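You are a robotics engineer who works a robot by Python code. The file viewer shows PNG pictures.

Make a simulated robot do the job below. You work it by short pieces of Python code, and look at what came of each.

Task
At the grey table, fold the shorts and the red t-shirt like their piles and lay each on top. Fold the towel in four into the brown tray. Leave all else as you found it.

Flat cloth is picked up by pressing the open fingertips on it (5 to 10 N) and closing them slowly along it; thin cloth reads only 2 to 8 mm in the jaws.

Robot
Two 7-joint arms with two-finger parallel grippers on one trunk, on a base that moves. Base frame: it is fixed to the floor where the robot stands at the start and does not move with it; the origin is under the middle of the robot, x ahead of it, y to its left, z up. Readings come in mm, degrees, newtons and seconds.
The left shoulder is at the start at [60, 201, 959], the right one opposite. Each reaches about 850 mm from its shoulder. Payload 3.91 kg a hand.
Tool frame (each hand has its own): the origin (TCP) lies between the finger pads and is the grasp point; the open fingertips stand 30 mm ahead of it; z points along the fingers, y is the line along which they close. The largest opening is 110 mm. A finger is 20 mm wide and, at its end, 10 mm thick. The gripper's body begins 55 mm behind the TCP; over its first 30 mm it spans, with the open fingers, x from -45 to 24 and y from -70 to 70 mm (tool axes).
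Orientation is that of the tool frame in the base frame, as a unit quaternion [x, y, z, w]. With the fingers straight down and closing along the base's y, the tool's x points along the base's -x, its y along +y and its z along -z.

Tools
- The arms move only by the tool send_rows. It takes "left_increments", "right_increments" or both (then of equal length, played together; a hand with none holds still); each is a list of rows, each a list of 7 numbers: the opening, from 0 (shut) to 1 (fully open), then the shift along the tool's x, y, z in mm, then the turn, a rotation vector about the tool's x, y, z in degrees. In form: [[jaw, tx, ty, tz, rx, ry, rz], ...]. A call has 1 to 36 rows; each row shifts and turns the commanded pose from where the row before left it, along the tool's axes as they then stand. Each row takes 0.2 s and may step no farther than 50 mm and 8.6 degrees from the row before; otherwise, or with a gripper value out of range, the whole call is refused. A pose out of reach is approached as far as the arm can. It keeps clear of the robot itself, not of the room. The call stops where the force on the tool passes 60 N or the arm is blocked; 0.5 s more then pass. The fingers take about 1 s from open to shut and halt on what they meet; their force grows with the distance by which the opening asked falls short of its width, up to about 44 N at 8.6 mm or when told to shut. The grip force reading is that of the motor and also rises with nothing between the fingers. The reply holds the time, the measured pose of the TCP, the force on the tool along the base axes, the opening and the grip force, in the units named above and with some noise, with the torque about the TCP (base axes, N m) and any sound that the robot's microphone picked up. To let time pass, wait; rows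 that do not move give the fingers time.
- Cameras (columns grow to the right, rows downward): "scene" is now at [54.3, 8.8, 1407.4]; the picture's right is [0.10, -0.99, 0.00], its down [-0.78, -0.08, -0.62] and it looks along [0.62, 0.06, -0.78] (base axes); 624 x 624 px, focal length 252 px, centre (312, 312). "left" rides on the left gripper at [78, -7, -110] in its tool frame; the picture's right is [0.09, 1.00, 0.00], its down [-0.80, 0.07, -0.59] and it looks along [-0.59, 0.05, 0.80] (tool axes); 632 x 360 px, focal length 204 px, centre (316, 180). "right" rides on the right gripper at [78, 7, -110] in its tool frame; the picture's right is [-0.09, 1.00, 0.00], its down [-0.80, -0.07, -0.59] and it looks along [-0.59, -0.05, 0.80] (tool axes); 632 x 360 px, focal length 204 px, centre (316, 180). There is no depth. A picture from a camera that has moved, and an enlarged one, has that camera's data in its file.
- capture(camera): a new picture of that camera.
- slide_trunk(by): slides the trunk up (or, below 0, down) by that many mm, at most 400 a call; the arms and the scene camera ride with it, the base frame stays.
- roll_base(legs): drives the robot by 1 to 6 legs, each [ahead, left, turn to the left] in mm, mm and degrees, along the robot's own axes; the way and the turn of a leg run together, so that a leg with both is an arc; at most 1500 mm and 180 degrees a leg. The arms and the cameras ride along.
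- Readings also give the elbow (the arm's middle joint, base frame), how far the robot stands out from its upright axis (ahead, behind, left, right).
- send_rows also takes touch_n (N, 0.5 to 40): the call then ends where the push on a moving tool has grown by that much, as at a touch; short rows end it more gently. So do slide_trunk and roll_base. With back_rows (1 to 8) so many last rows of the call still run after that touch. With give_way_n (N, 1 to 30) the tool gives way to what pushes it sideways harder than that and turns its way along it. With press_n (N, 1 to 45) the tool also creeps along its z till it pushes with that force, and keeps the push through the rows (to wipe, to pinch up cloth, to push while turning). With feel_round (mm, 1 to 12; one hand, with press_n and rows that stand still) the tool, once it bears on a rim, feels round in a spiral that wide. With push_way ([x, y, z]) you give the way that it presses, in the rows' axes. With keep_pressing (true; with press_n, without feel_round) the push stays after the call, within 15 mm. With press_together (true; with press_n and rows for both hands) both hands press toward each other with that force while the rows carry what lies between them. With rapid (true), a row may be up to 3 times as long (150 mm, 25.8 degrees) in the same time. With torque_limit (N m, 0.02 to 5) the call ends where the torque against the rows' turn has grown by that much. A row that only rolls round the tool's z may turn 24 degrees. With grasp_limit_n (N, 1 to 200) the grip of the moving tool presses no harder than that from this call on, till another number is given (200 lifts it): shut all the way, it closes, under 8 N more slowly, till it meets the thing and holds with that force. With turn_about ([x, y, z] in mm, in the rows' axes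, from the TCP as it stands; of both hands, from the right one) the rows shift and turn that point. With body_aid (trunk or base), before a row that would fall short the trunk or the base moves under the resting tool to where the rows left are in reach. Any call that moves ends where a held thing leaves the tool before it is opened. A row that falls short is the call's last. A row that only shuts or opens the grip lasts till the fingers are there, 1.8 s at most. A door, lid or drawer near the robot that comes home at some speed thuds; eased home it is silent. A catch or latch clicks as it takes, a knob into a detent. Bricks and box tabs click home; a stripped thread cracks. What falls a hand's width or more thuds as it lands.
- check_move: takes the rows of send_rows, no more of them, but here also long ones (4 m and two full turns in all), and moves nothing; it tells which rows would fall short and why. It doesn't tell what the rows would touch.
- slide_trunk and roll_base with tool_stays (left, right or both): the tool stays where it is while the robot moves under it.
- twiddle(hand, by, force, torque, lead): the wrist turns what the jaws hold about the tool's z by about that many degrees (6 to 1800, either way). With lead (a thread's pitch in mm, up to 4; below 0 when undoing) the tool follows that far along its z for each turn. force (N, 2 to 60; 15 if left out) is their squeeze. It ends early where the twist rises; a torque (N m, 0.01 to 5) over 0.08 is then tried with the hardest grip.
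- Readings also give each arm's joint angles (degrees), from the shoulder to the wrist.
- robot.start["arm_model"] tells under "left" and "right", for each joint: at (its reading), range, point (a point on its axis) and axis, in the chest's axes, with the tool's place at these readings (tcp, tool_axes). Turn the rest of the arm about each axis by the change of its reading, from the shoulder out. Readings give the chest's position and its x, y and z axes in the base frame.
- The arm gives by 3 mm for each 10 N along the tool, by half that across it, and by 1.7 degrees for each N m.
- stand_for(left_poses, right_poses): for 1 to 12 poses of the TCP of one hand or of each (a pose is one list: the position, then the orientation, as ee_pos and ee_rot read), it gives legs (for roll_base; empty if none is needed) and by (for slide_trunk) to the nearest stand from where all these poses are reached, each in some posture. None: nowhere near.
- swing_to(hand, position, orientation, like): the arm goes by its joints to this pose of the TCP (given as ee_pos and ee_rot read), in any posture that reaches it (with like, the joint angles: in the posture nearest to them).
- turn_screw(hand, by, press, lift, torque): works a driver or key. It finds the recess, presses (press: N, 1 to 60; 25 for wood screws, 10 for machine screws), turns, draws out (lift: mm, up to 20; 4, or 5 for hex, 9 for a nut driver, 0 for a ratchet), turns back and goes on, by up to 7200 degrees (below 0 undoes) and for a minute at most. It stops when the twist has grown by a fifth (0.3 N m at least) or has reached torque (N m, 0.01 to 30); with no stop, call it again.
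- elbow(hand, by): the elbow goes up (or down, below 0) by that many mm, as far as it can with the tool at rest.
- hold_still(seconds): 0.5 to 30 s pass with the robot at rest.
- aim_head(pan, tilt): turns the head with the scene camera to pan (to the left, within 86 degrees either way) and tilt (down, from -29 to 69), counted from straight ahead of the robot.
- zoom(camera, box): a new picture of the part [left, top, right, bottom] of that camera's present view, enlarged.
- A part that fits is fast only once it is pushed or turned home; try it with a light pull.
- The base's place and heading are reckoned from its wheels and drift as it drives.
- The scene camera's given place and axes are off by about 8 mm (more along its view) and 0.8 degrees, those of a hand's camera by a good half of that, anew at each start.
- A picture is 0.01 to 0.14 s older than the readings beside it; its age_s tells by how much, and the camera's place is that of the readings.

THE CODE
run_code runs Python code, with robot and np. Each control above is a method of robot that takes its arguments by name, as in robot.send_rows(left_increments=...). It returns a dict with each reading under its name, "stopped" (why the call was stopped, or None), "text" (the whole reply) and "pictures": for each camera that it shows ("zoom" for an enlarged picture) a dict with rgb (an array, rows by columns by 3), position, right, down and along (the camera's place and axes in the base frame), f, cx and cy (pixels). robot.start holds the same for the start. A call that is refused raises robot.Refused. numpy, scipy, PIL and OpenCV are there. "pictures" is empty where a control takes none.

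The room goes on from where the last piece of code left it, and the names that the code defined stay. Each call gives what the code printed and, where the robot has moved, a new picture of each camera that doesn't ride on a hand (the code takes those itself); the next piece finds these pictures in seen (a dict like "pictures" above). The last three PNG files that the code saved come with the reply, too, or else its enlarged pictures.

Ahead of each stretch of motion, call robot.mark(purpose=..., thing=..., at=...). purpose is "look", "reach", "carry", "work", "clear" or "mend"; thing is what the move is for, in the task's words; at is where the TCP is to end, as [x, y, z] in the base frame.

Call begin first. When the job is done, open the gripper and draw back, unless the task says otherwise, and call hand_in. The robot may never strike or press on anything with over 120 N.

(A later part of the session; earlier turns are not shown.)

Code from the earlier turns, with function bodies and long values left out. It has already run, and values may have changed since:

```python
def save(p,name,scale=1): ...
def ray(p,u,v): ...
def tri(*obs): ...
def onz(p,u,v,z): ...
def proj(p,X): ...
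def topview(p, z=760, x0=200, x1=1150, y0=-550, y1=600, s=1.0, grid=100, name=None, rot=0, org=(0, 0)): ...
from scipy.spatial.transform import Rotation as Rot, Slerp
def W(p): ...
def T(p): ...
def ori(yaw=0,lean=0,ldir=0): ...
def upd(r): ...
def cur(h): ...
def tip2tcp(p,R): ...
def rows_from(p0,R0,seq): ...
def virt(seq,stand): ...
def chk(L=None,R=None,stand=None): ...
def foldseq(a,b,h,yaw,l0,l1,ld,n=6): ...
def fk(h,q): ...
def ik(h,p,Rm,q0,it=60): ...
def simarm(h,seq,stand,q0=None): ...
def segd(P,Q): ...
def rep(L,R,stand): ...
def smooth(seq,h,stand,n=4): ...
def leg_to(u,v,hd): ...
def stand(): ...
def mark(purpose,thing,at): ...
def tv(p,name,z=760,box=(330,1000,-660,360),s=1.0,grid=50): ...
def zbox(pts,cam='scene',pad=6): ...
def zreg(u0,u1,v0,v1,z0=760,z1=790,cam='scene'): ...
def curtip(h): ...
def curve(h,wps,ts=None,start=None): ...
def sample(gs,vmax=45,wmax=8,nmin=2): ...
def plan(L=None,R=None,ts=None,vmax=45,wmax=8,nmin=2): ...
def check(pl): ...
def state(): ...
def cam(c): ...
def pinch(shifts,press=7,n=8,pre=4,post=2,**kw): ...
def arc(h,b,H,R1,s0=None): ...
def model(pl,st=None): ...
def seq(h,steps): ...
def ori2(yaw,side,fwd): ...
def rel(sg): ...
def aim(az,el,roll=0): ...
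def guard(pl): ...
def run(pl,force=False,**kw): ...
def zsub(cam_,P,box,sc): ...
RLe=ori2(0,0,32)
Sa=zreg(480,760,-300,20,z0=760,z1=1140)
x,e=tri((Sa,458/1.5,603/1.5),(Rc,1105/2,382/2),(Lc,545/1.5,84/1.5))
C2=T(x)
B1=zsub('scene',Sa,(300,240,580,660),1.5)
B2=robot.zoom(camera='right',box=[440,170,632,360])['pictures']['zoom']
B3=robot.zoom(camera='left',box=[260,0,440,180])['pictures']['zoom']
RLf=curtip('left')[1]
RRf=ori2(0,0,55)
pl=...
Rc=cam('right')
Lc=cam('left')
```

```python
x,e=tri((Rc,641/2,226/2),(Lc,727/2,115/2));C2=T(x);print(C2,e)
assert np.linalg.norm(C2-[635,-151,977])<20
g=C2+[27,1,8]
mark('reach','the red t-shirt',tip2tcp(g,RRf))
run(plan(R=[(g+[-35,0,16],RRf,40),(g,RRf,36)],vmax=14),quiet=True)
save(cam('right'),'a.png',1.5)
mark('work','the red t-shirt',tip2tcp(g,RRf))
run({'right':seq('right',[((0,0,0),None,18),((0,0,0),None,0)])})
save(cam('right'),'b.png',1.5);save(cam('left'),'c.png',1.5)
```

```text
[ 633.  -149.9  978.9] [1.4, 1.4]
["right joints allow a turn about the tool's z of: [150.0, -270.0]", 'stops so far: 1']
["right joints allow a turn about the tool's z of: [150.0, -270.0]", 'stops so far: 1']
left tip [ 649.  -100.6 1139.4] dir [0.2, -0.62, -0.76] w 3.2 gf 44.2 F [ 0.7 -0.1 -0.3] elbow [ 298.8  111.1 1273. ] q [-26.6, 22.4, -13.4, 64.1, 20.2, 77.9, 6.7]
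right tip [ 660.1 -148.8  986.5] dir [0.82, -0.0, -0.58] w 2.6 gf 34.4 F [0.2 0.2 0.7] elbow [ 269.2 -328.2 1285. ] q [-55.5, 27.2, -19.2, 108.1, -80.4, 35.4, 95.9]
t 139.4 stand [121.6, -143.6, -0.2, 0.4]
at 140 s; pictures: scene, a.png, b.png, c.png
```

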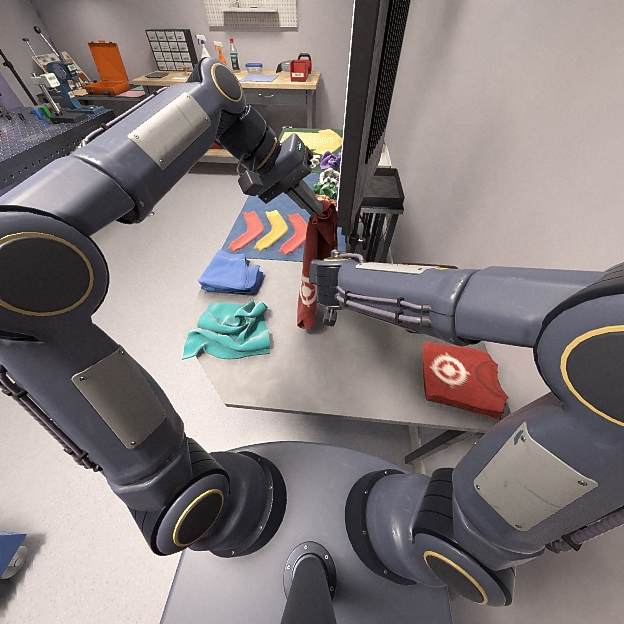

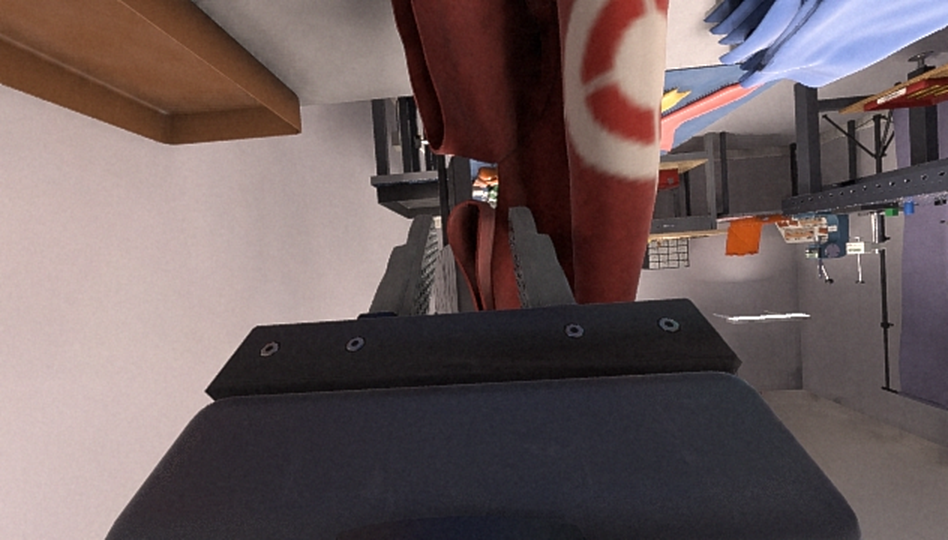

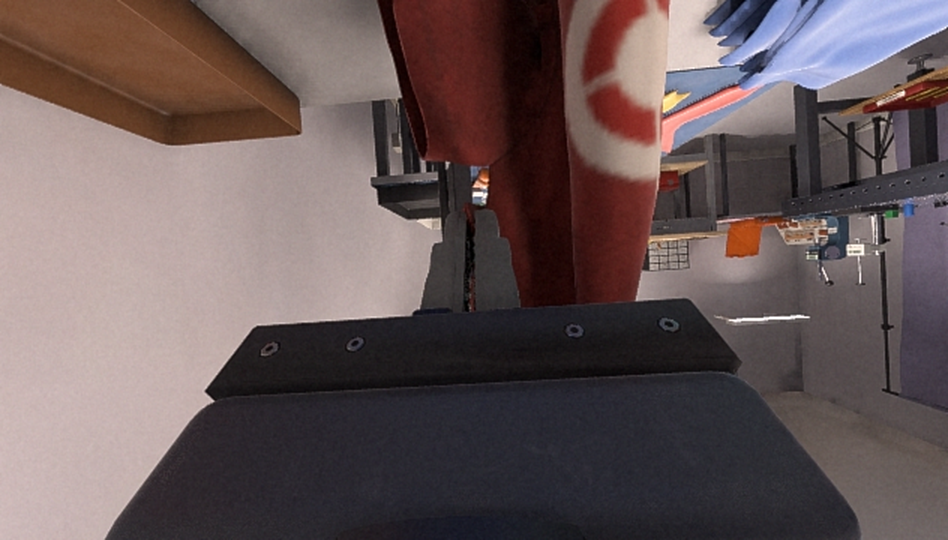

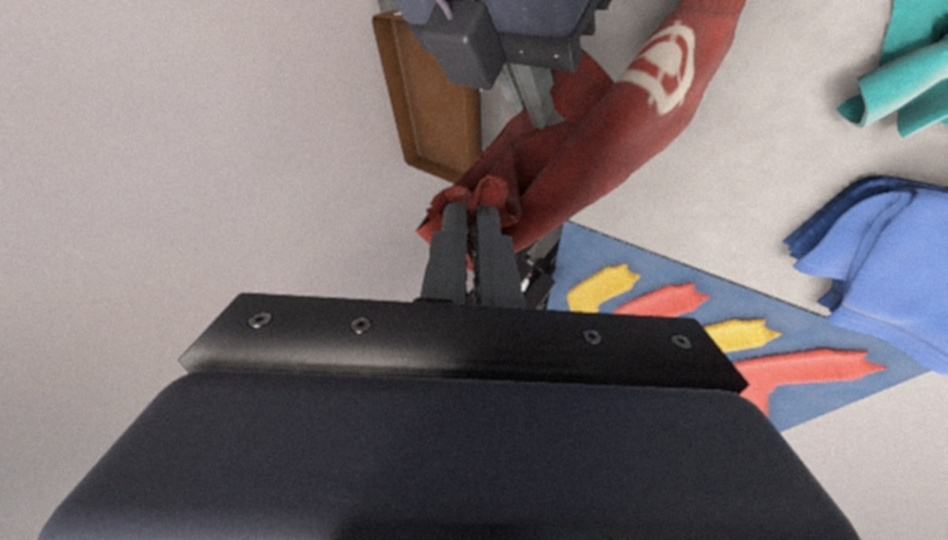

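```python
RLg=ori2(0,-20,0);RRg=ori2(90,12,10)
for Rr in(RRg,):
    pl=plan(L=[((590,-85,1150),ori2(0,-30,8),0),((520,-72,1160),RLg,0)],R=[((600,-232,1060),Slerp([0,1],Rot.concatenate([RRf,Rr]))(.5),0),((520,-262,1160),Rr,0)],ts=[.5,1],vmax=28)
    print(len(pl['left']),check(pl));o=model(pl);print([int(x[2][1,1]) for x in o['right']])
    print([int(np.linalg.norm(a[0]+a[1].apply([0,0,30])-b[0]-b[1].apply([0,0,30]))) for a,b in zip(pl['left'],pl['right'])])
mark('work','the red t-shirt',(515,-268,1189))
run(pl)
Sa=zreg(480,560,-400,60,z0=760,z1=1180);save(Sa,'a.png',1.5)
save(cam('right'),'b.png',1.5);save(cam('left'),'c.png',1.5)
```

```text
13 every row is in reach
left ikerr 0 min elbow v 108 min wrist v 8 q end [-39.8  14.3 -14.6  66.7   3.6  99.5  26.4]
right ikerr 0 min elbow v -452 min wrist v -319 q end [-30.    7.4   1.   72.8 -11.8  95.4 -63.5]
[-344, -377, -405, -426, -439, -447, -450, -452, -452, -450, -447, -443, -440]
[160, 160, 162, 165, 168, 171, 173, 176, 179, 182, 185, 188, 190]
["left joints allow a turn about the tool's z of: [200.0, -150.0]", "right joints allow a turn about the tool's z of: [240.0, -110.0]", 'stops so far: 1']
left tip [ 520.5  -73.  1159.7] dir [-0.0, -0.34, -0.94] w 3.2 gf 44.0 F [ 0.2 -0.6  0.3] elbow [ 245.5  123.2 1285. ] q [-39.7, 13.7, -13.5, 67.2, 3.1, 99.4, 27.7]
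right tip [ 519.2 -263.3 1159.3] dir [0.17, 0.21, -0.96] w 2.6 gf 34.7 F [0.5 0.5 0. ] elbow [ 212.2 -441.2 1281. ] q [-30.9, 6.3, -0.1, 73.7, -11.5, 95.2, -63.9]
t 143.2 stand [121.6, -143.6, -0.2, 0.4]
at 146 s; pictures: scene, a.png, b.png, c.png
```

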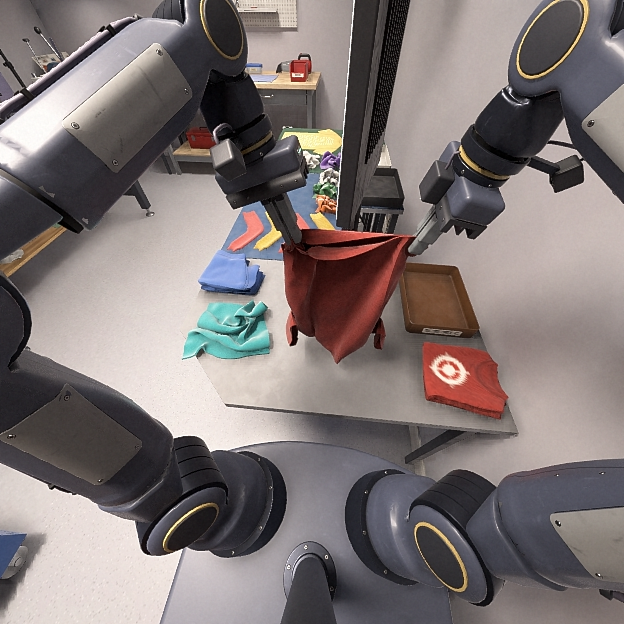

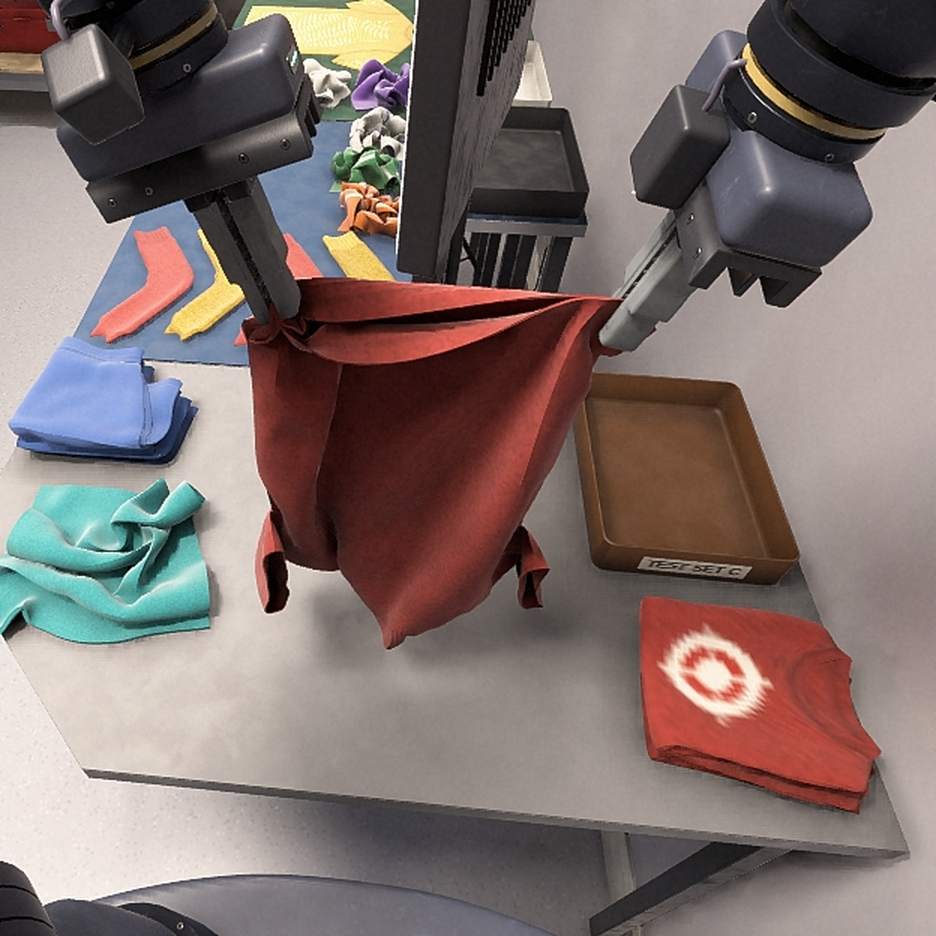

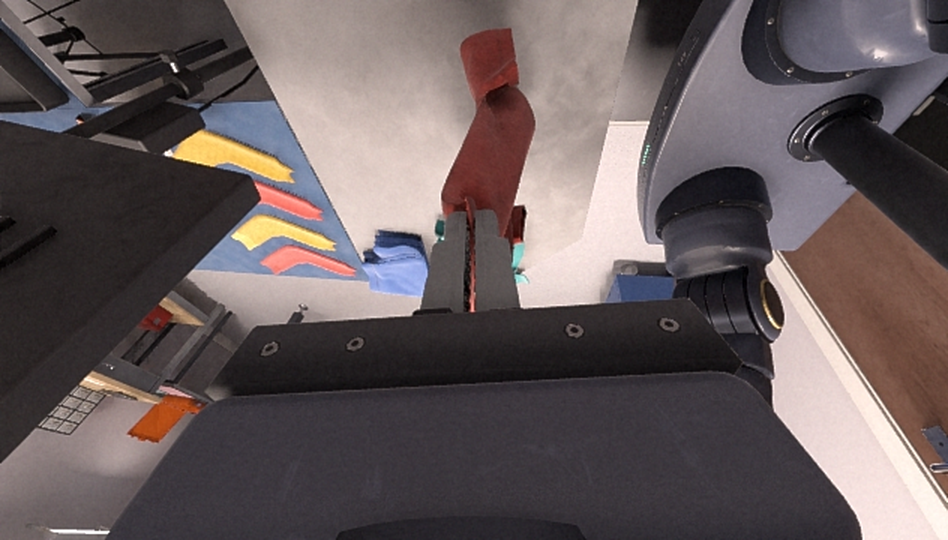

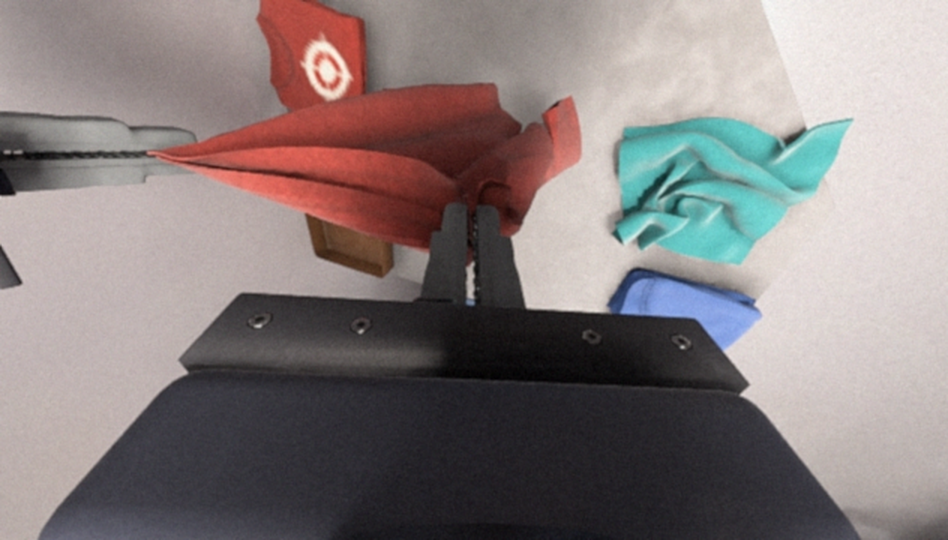

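```python
B1=zsub('scene',Sa,(225,250,385,400),1.5);save(B1,'a.png',1.5)
B2=zsub('scene',Sa,(240,400,570,680),1.5);save(B2,'b.png',1.5)
B3=robot.zoom(camera='left',box=[230,40,400,180])['pictures']['zoom'];save(B3,'c.png',2)
```

```text
at 149 s; pictures: a.png, b.png, c.png
```

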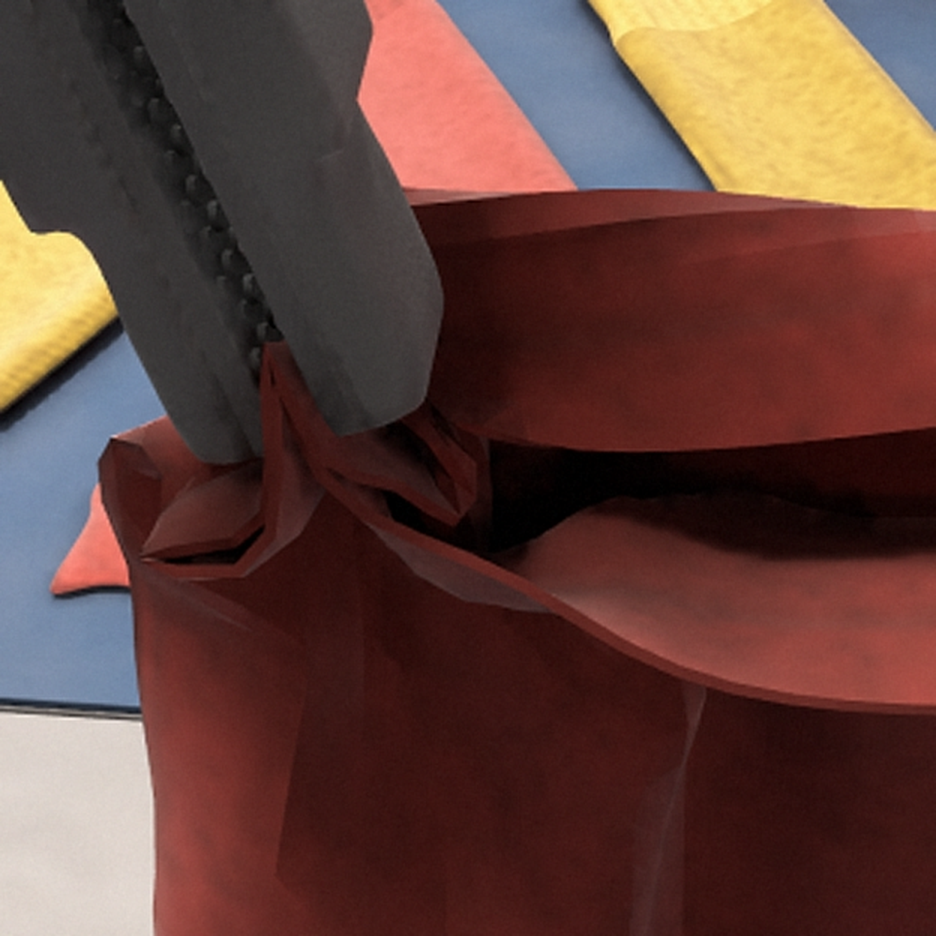

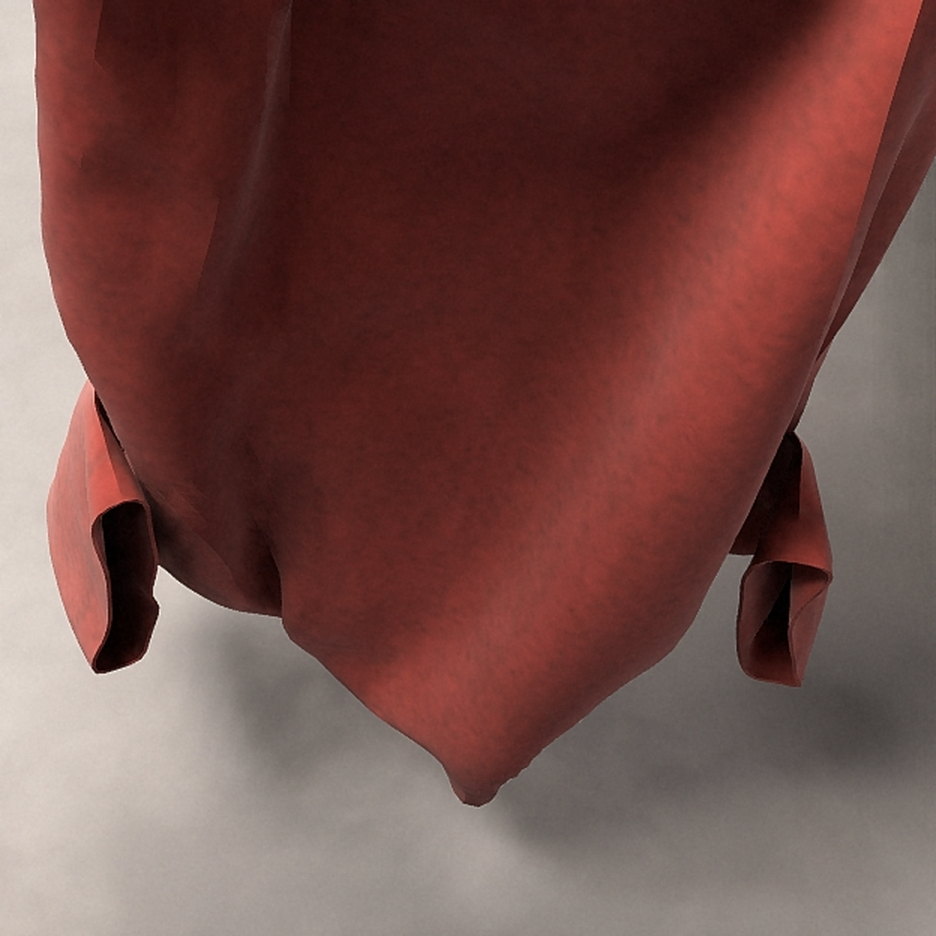

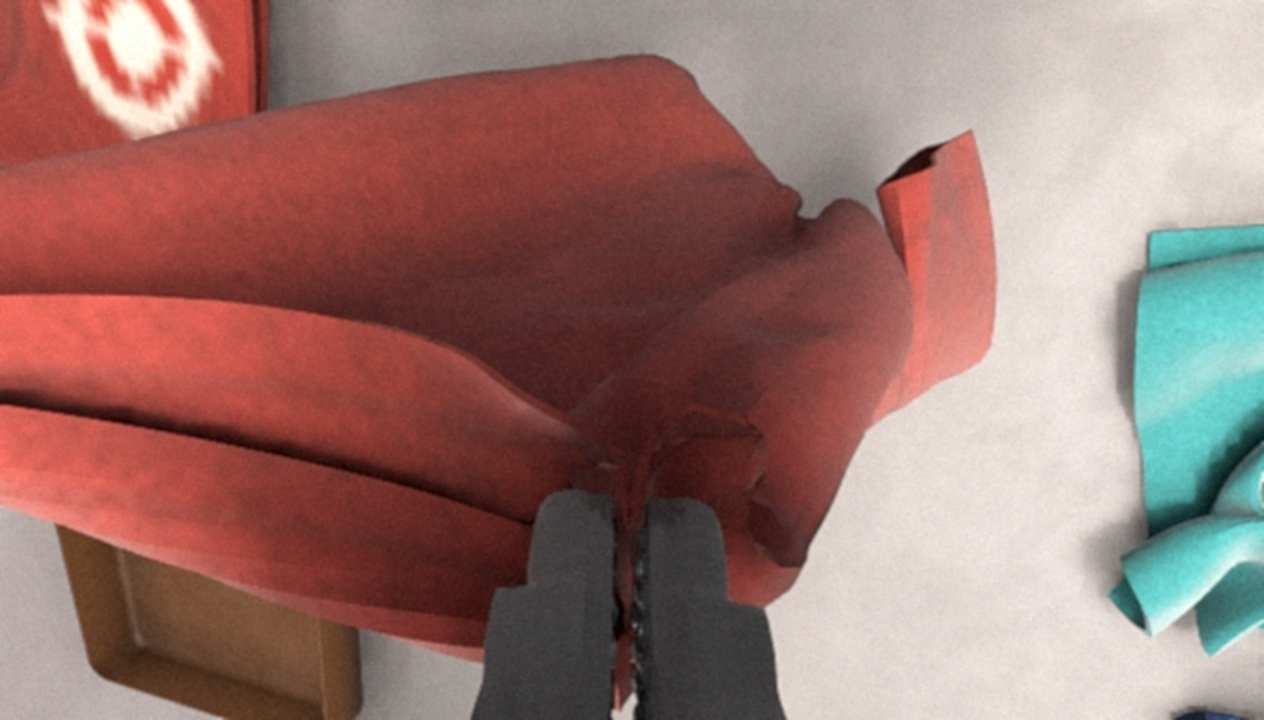

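```python
for n,o in dict(tip=[(B2,475/1.5,803/1.5),(B3,660/2,57/2)],lsleeve=[(B2,97/1.5,672/1.5),(B3,972/2,130/2)],lsleeve_top=[(B2,140/1.5,502/1.5),(B3,880/2,188/2)]).items():
    x,e=tri(*o);print(n,T(x),e)
Rc=cam('right');x,e=tri((B2,800/1.5,686/1.5),(Rc,510/1.5,30/1.5));print('rsleeve',T(x),e)
B4=robot.zoom(camera='right',box=[260,0,400,160])['pictures']['zoom'];save(B4,'a.png',2)
```

```text
tip [ 474.1 -179.9  839.8] [5.0, 5.0]
lsleeve [481.1 -58.8 883.8] [0.7, 0.7]
lsleeve_top [490.8 -74.3 960.9] [1.0, 1.0]
rsleeve [ 526.9 -282.1  832.1] [0.6, 0.6]
at 149 s; pictures: a.png
```

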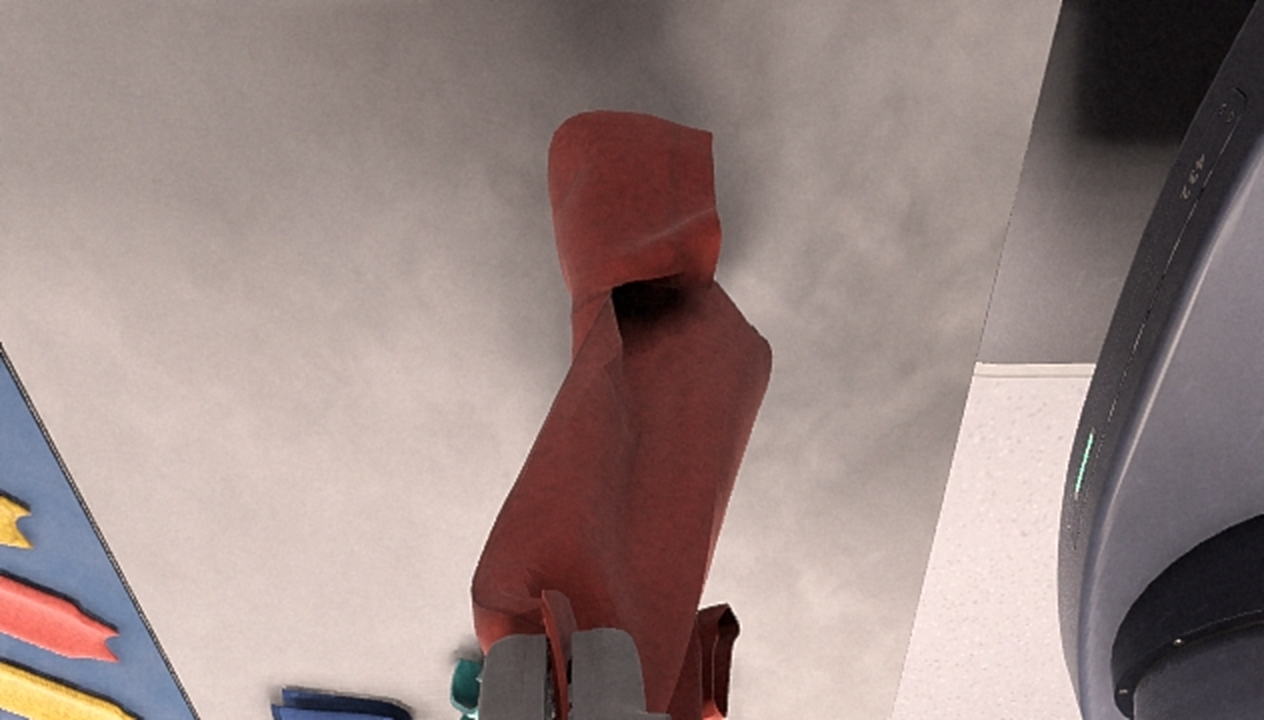

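```python
Lw=[((700,-75,1135),ori2(0,-18,28),0),((770,-78,1108),ori2(0,-15,36),0)]
Rw=[((700,-268,1135),ori2(90,12,30),0),((770,-271,1108),ori2(90,12,36),0)]
Lw2=[((690,-78,1062),ori2(0,-15,34),0),((540,-78,915),ori2(0,-12,22),0),((410,-78,782),ori2(0,-8,8),0)]
Rw2=[((690,-271,1062),ori2(90,12,34),0),((540,-271,915),ori2(90,10,24),0),((418,-271,782),ori2(90,4,14),0)]
pl1=plan(L=Lw,R=Rw,ts=[.7,1],vmax=35)
pl2=plan(L=curve('left',Lw2,[.18,.6,1],start=Lw[-1]),R=curve('right',Rw2,[.18,.6,1],start=Rw[-1]),vmax=40)
pl={h:pl1[h]+pl2[h] for h in pl1}
print(len(pl['left']),check(pl));o=model(pl);print([int(x[2][1,1]) for x in o['right']])
mark('carry','the red t-shirt',(411,-273,811))
run(pl)
Sa=zreg(380,800,-400,60);save(Sa,'a.png',1.5)
save(cam('right'),'b.png',1.5);save(cam('left'),'c.png',1.5)
```

```text
22 every row is in reach
left ikerr 0 min elbow v 63 min wrist v -45 q end [-49.5  24.4 -21.9 139.1 -17.9  17.8  44.7]
right ikerr 0 min elbow v -447 min wrist v -320 q end [-36.2  17.6 -15.8 144.9 -55.3  18.2 -18.8]
[-436, -429, -423, -418, -412, -408, -402, -398, -396, -404, -415, -425, -432, -438, -442, -445, -446, -445, -440, -431, -413, -399]
["left joints allow a turn about the tool's z of: [260.0, -210.0]", "right joints allow a turn about the tool's z of: [320.0, -170.0]", 'stops so far: 1']
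left tip [411.1 -76.5 781.6] dir [0.14, -0.14, -0.98] w 3.2 gf 44.4 F [ 0.3 -0.2  0.1] elbow [ 271.    61.8 1286. ] q [-51.4, 24.4, -23.4, 139.6, -17.3, 17.5, 44.6]
right tip [ 418.9 -270.4  781.7] dir [0.24, 0.07, -0.97] w 2.6 gf 34.0 F [0.5 0.1 0.7] elbow [ 261.8 -399.4 1283. ] q [-36.4, 17.2, -16.3, 145.3, -55.2, 17.8, -19.5]
t 154.6 stand [121.6, -143.6, -0.2, 0.8]
at 157 s; pictures: scene, a.png, b.png, c.png
```

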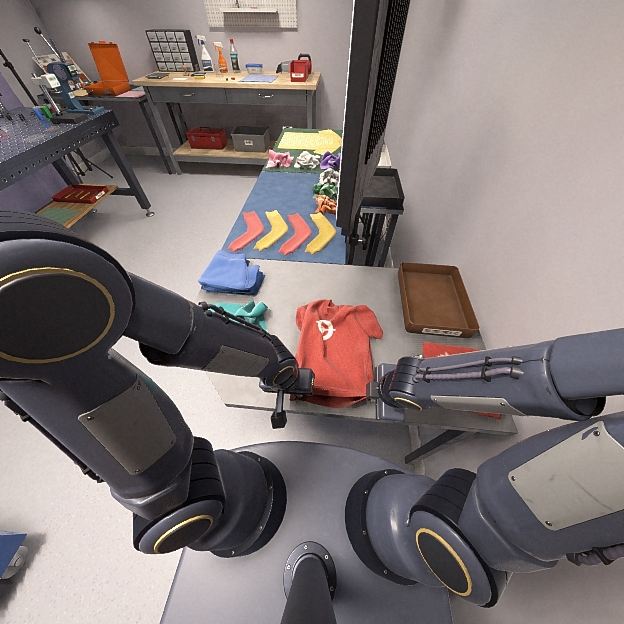

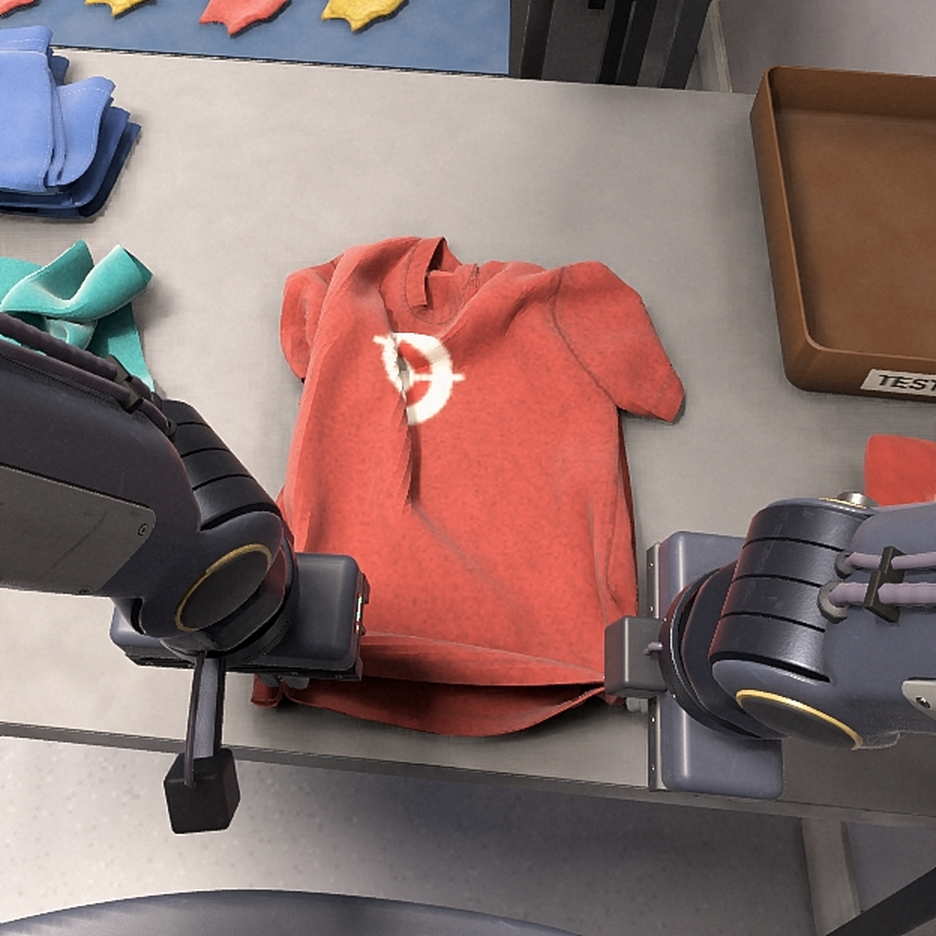

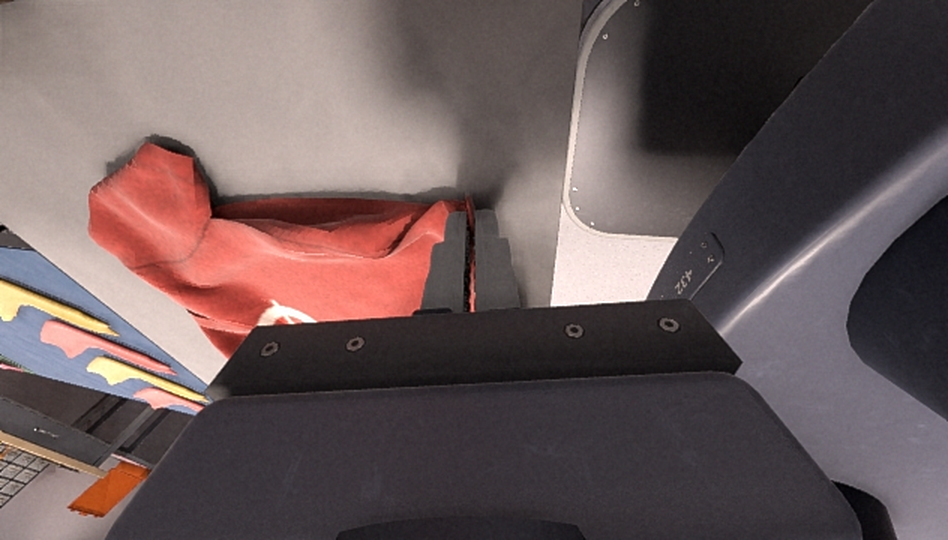

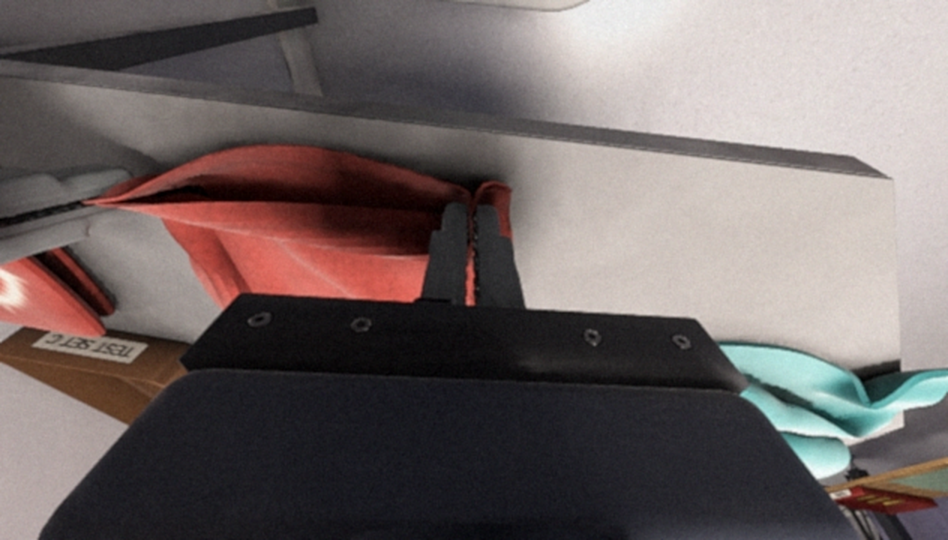

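```python
RLh=ori2(0,-15,14)
mark('work','the red t-shirt',(405,-25,800))
r=run(plan(L=[((412,-76,774),RLh,0),((412,-76,760),RLh,0)],vmax=6,wmax=4),touch_n=3,quiet=True)
print(curtip('left')[0])
st=[((0,0,0),None,0)]+[((0,-3.6,.97),None,3+7.5*k) for k in range(1,6)]+[((0,0,0),None,40.5)]+[((0,9,0),None,40.5)]*7
r=run({'left':seq('left',st)},press_n=3)
Sa=zreg(380,800,-400,60);save(Sa,'a.png',1.5);save(cam('left'),'c.png',1.5)
```

```text
STOPPED stopped in row 5 (left hand): the force on the tool changed by as much as was asked; the commanded pose now lies on the row's line, as far along as the tool got
["left joints allow a turn about the tool's z of: [350.0, -310.0]", 'stops so far: 1', "stopped in row 5 (left hand): the force on the tool changed by as much as was asked; the commanded pose now lies on the row's line, as far along as the tool got"]
[412.  -76.6 770. ]
["left joints allow a turn about the tool's z of: [260.0, -240.0]", 'stops so far: 1']
left tip [411.7 -30.7 773.8] dir [0.23, -0.26, -0.94] w 40.9 gf 0.1 F [ 0.5 -0.2  0. ] elbow [ 269.7  119.2 1281. ] q [-31.7, 17.3, -20.9, 148.6, -24.7, 2.9, 33.0]
right tip [ 418.9 -270.1  781.8] dir [0.24, 0.07, -0.97] w 2.6 gf 34.3 F [ 0.2 -0.1  0.8] elbow [ 261.8 -399.4 1283. ] q [-36.4, 17.1, -16.3, 145.3, -55.2, 17.8, -19.5]
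t 162.3 stand [121.6, -143.6, -0.2, 0.8]
at 163 s; pictures: scene, a.png, c.png
```

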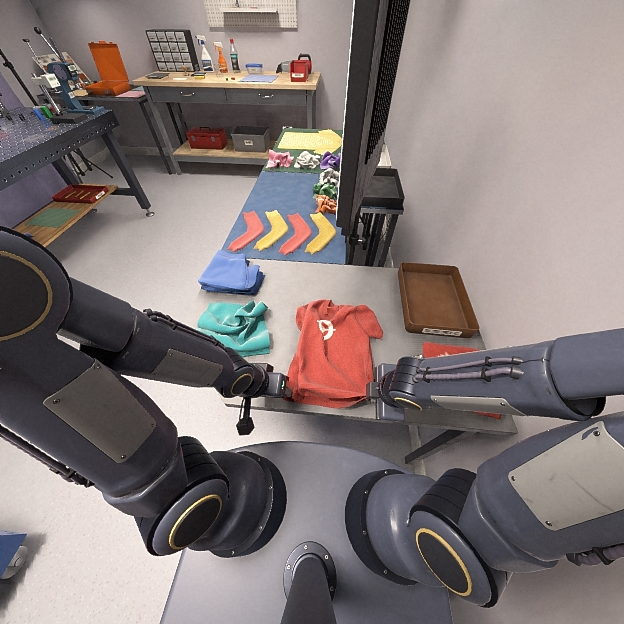

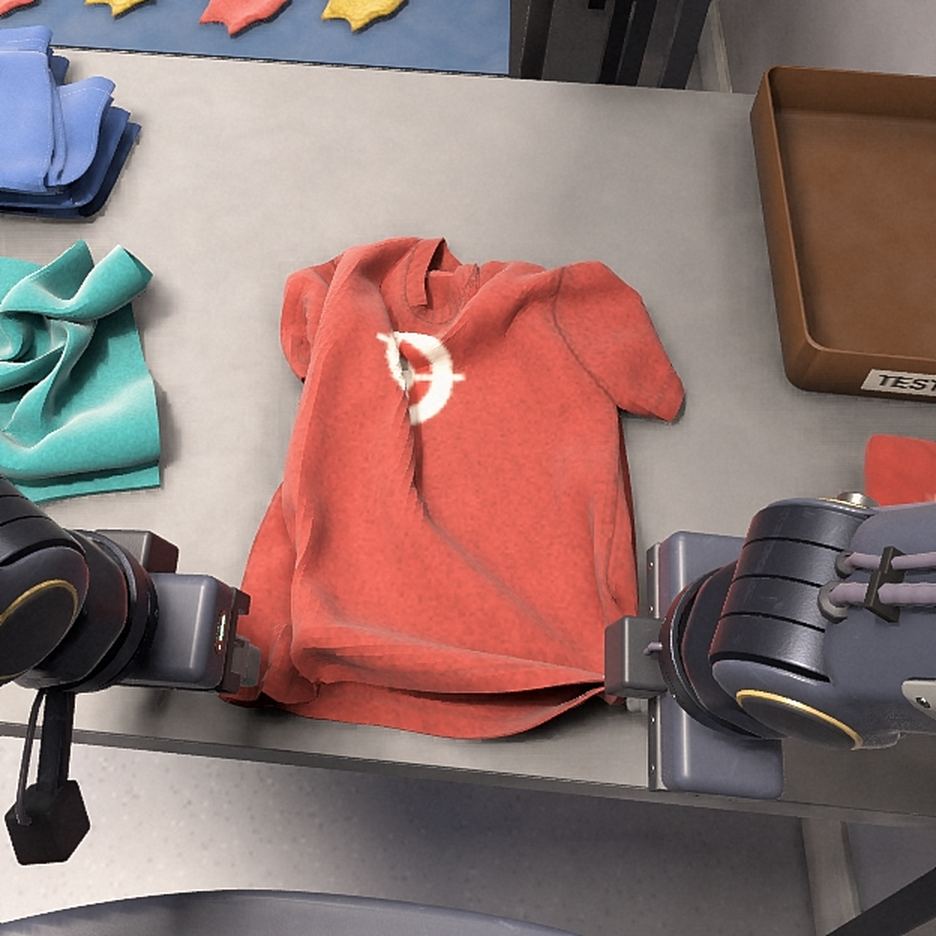

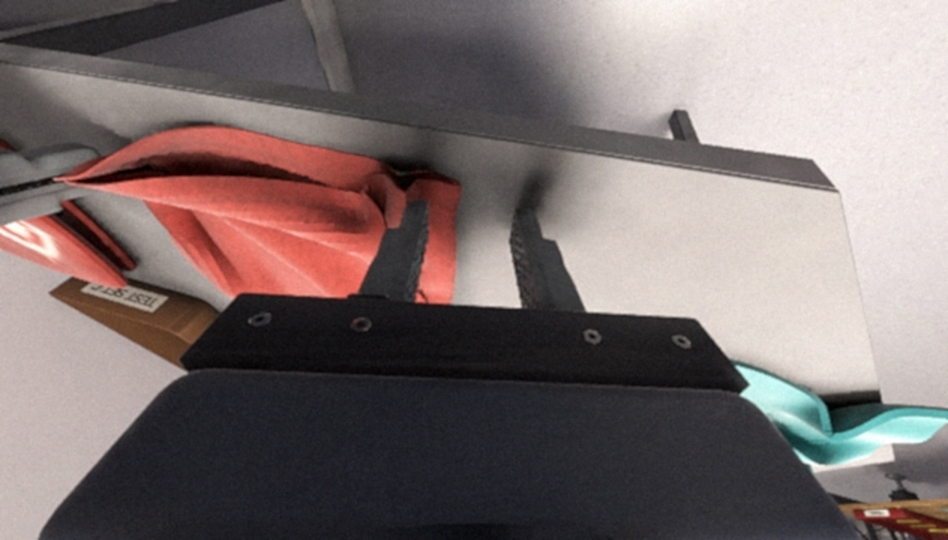

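```python
R_=curtip('right')[1]
sR=seq('right',[((0,0,-3),None,0),((0,-1,-2),None,26),((-5,-2,0),None,26),((-10,-4,0),None,26),((-10,-6,3),None,26)])
sL=seq('left',[((0,0,6),None,41),((0,0,14),None,41),((2,0,18),None,41),((4,0,18),None,41),((4,0,14),None,41)])
def endof(s): p,R,j=s[-1];return (p+R.apply([0,0,30]),R,j*110)
p2=plan(L=curve('left',[((440,-35,870),ori2(0,-15,5),44)],start=endof(sL)),R=curve('right',[((410,-300,830),ori2(80,5,12),36),((560,-360,900),ori2(30,12,10),44)],start=endof(sR)),vmax=40)
pl={'left':sL+p2['left'],'right':sR+p2['right']}
print(len(pl['left']),check(pl));o=model(pl);print([int(x[2][1,1]) for x in o['right']])
mark('clear','the red t-shirt',(555,-366,929))
run(pl)
Sa=zreg(380,780,-340,0);save(Sa,'a.png',1.5);tv(Sa,'b.png',z=768,box=(360,790,-360,20),s=2.4,grid=20);save(cam('right'),'c.png',1.5)
```

```text
14 every row is in reach
left ikerr 0 min elbow v 127 min wrist v 26 q end [-28.6   5.1 -11.7 129.7  -7.6  42.4  21.2]
right ikerr 0 min elbow v -463 min wrist v -409 q end [-18.1  12.6 -21.1 107.6  -3.7  50.7 -33. ]
[-394, -392, -394, -397, -407, -435, -457, -462, -463, -460, -455, -449, -441, -437]
["left joints allow a turn about the tool's z of: [190.0, -150.0]", "right joints allow a turn about the tool's z of: [260.0, -140.0]", 'stops so far: 1']
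left tip [440.2 -35.4 869.9] dir [0.09, -0.26, -0.96] w 43.8 gf 0.1 F [ 0.1 -0.4  0.2] elbow [ 206.6  161.  1281. ] q [-32.9, 4.5, -15.3, 130.3, -7.5, 42.3, 21.9]
right tip [ 559.6 -360.3  900.2] dir [0.17, 0.21, -0.96] w 43.5 gf 0.0 F [0.3 0.1 0.4] elbow [ 247.3 -436.7 1278. ] q [-18.8, 12.0, -22.0, 108.0, -3.5, 51.0, -33.5]
t 165.8 stand [121.6, -143.6, -0.2, 0.8]
at 166 s; pictures: scene, a.png, b.png, c.png
```

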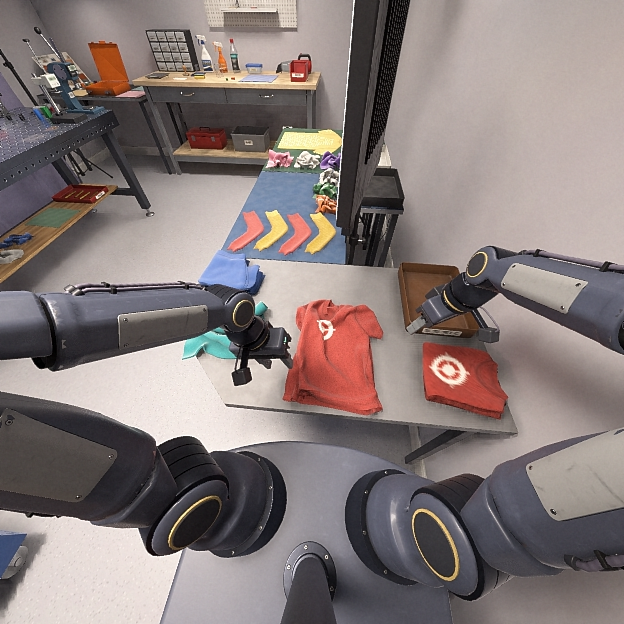

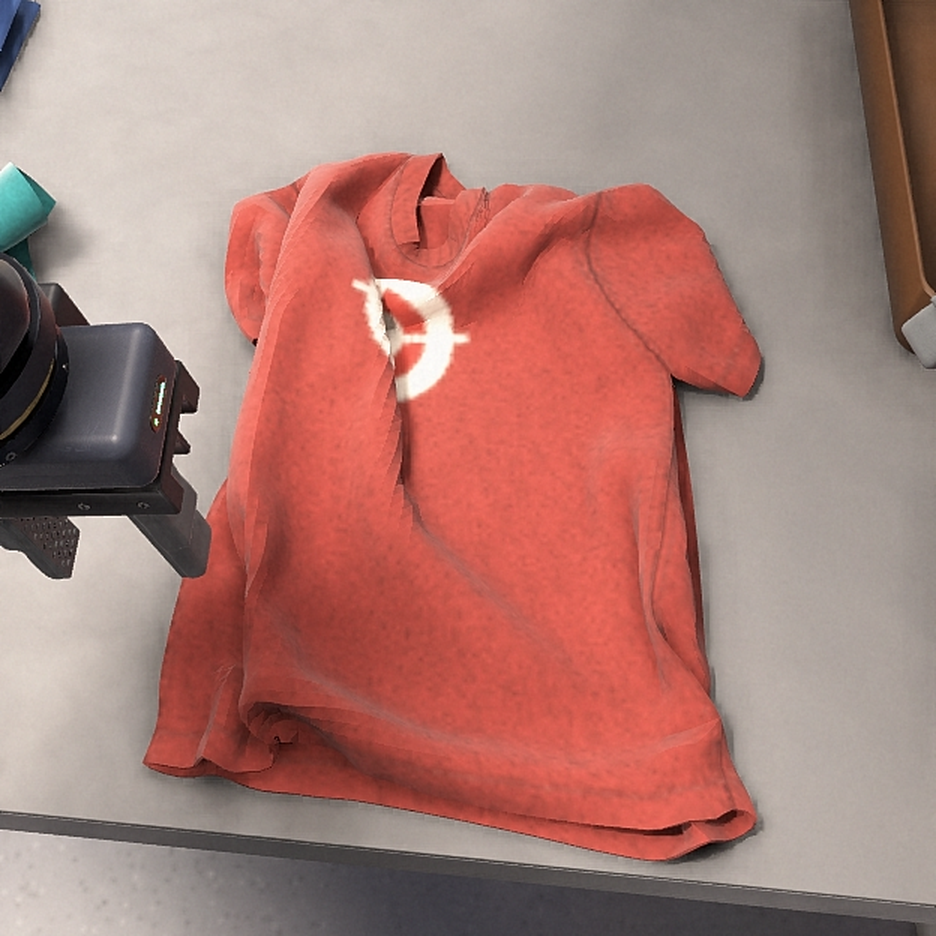

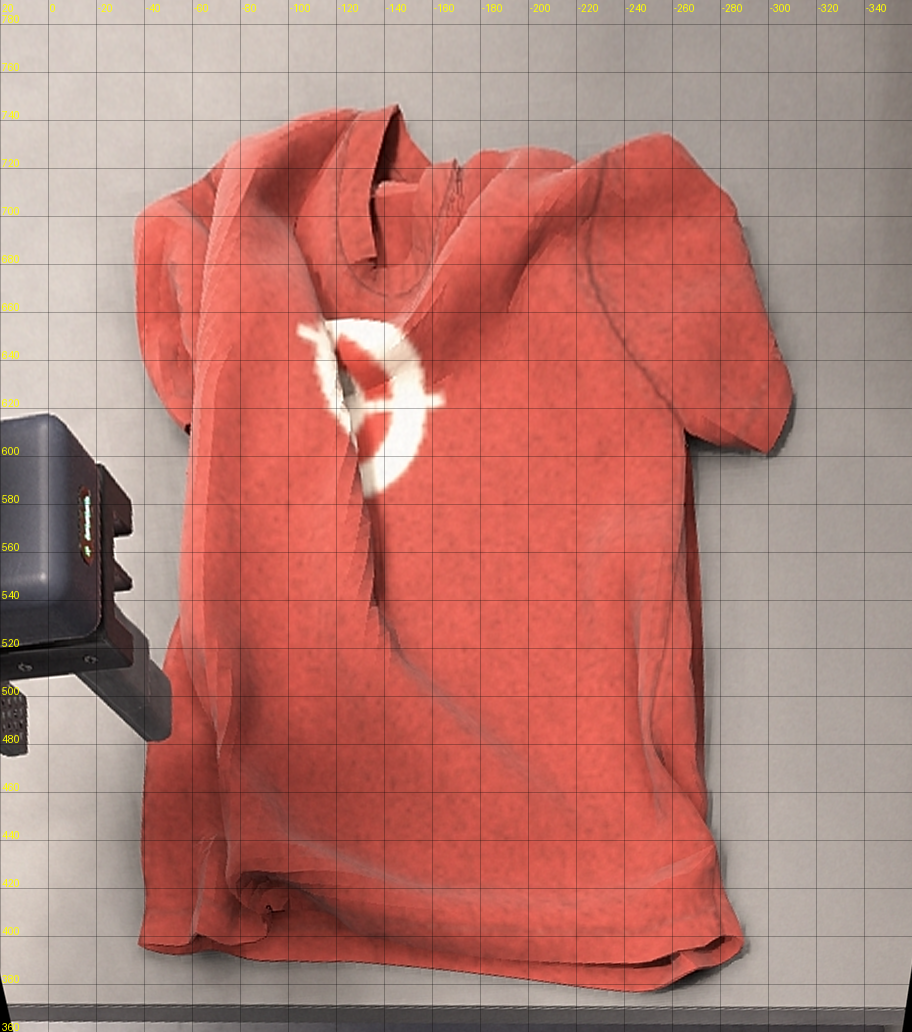

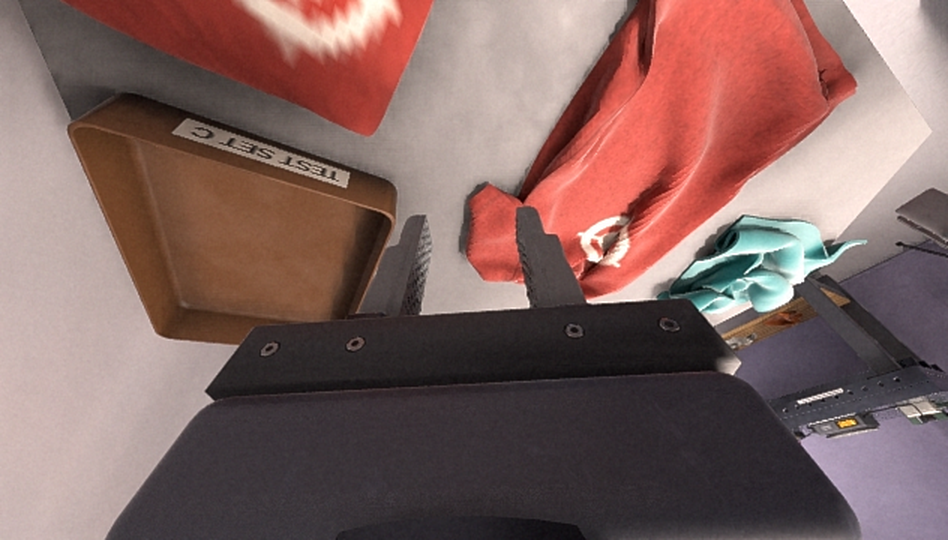

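```python
Sl=zreg(600,750,-150,-20);save(Sl,'a.png',1.5)
Sr=zreg(600,750,-320,-160);save(Sr,'b.png',1.5)
Rr=zreg(590,750,-320,-30,cam='right');save(Rr,'c.png',2)
```

```text
at 166 s; pictures: a.png, b.png, c.png
```

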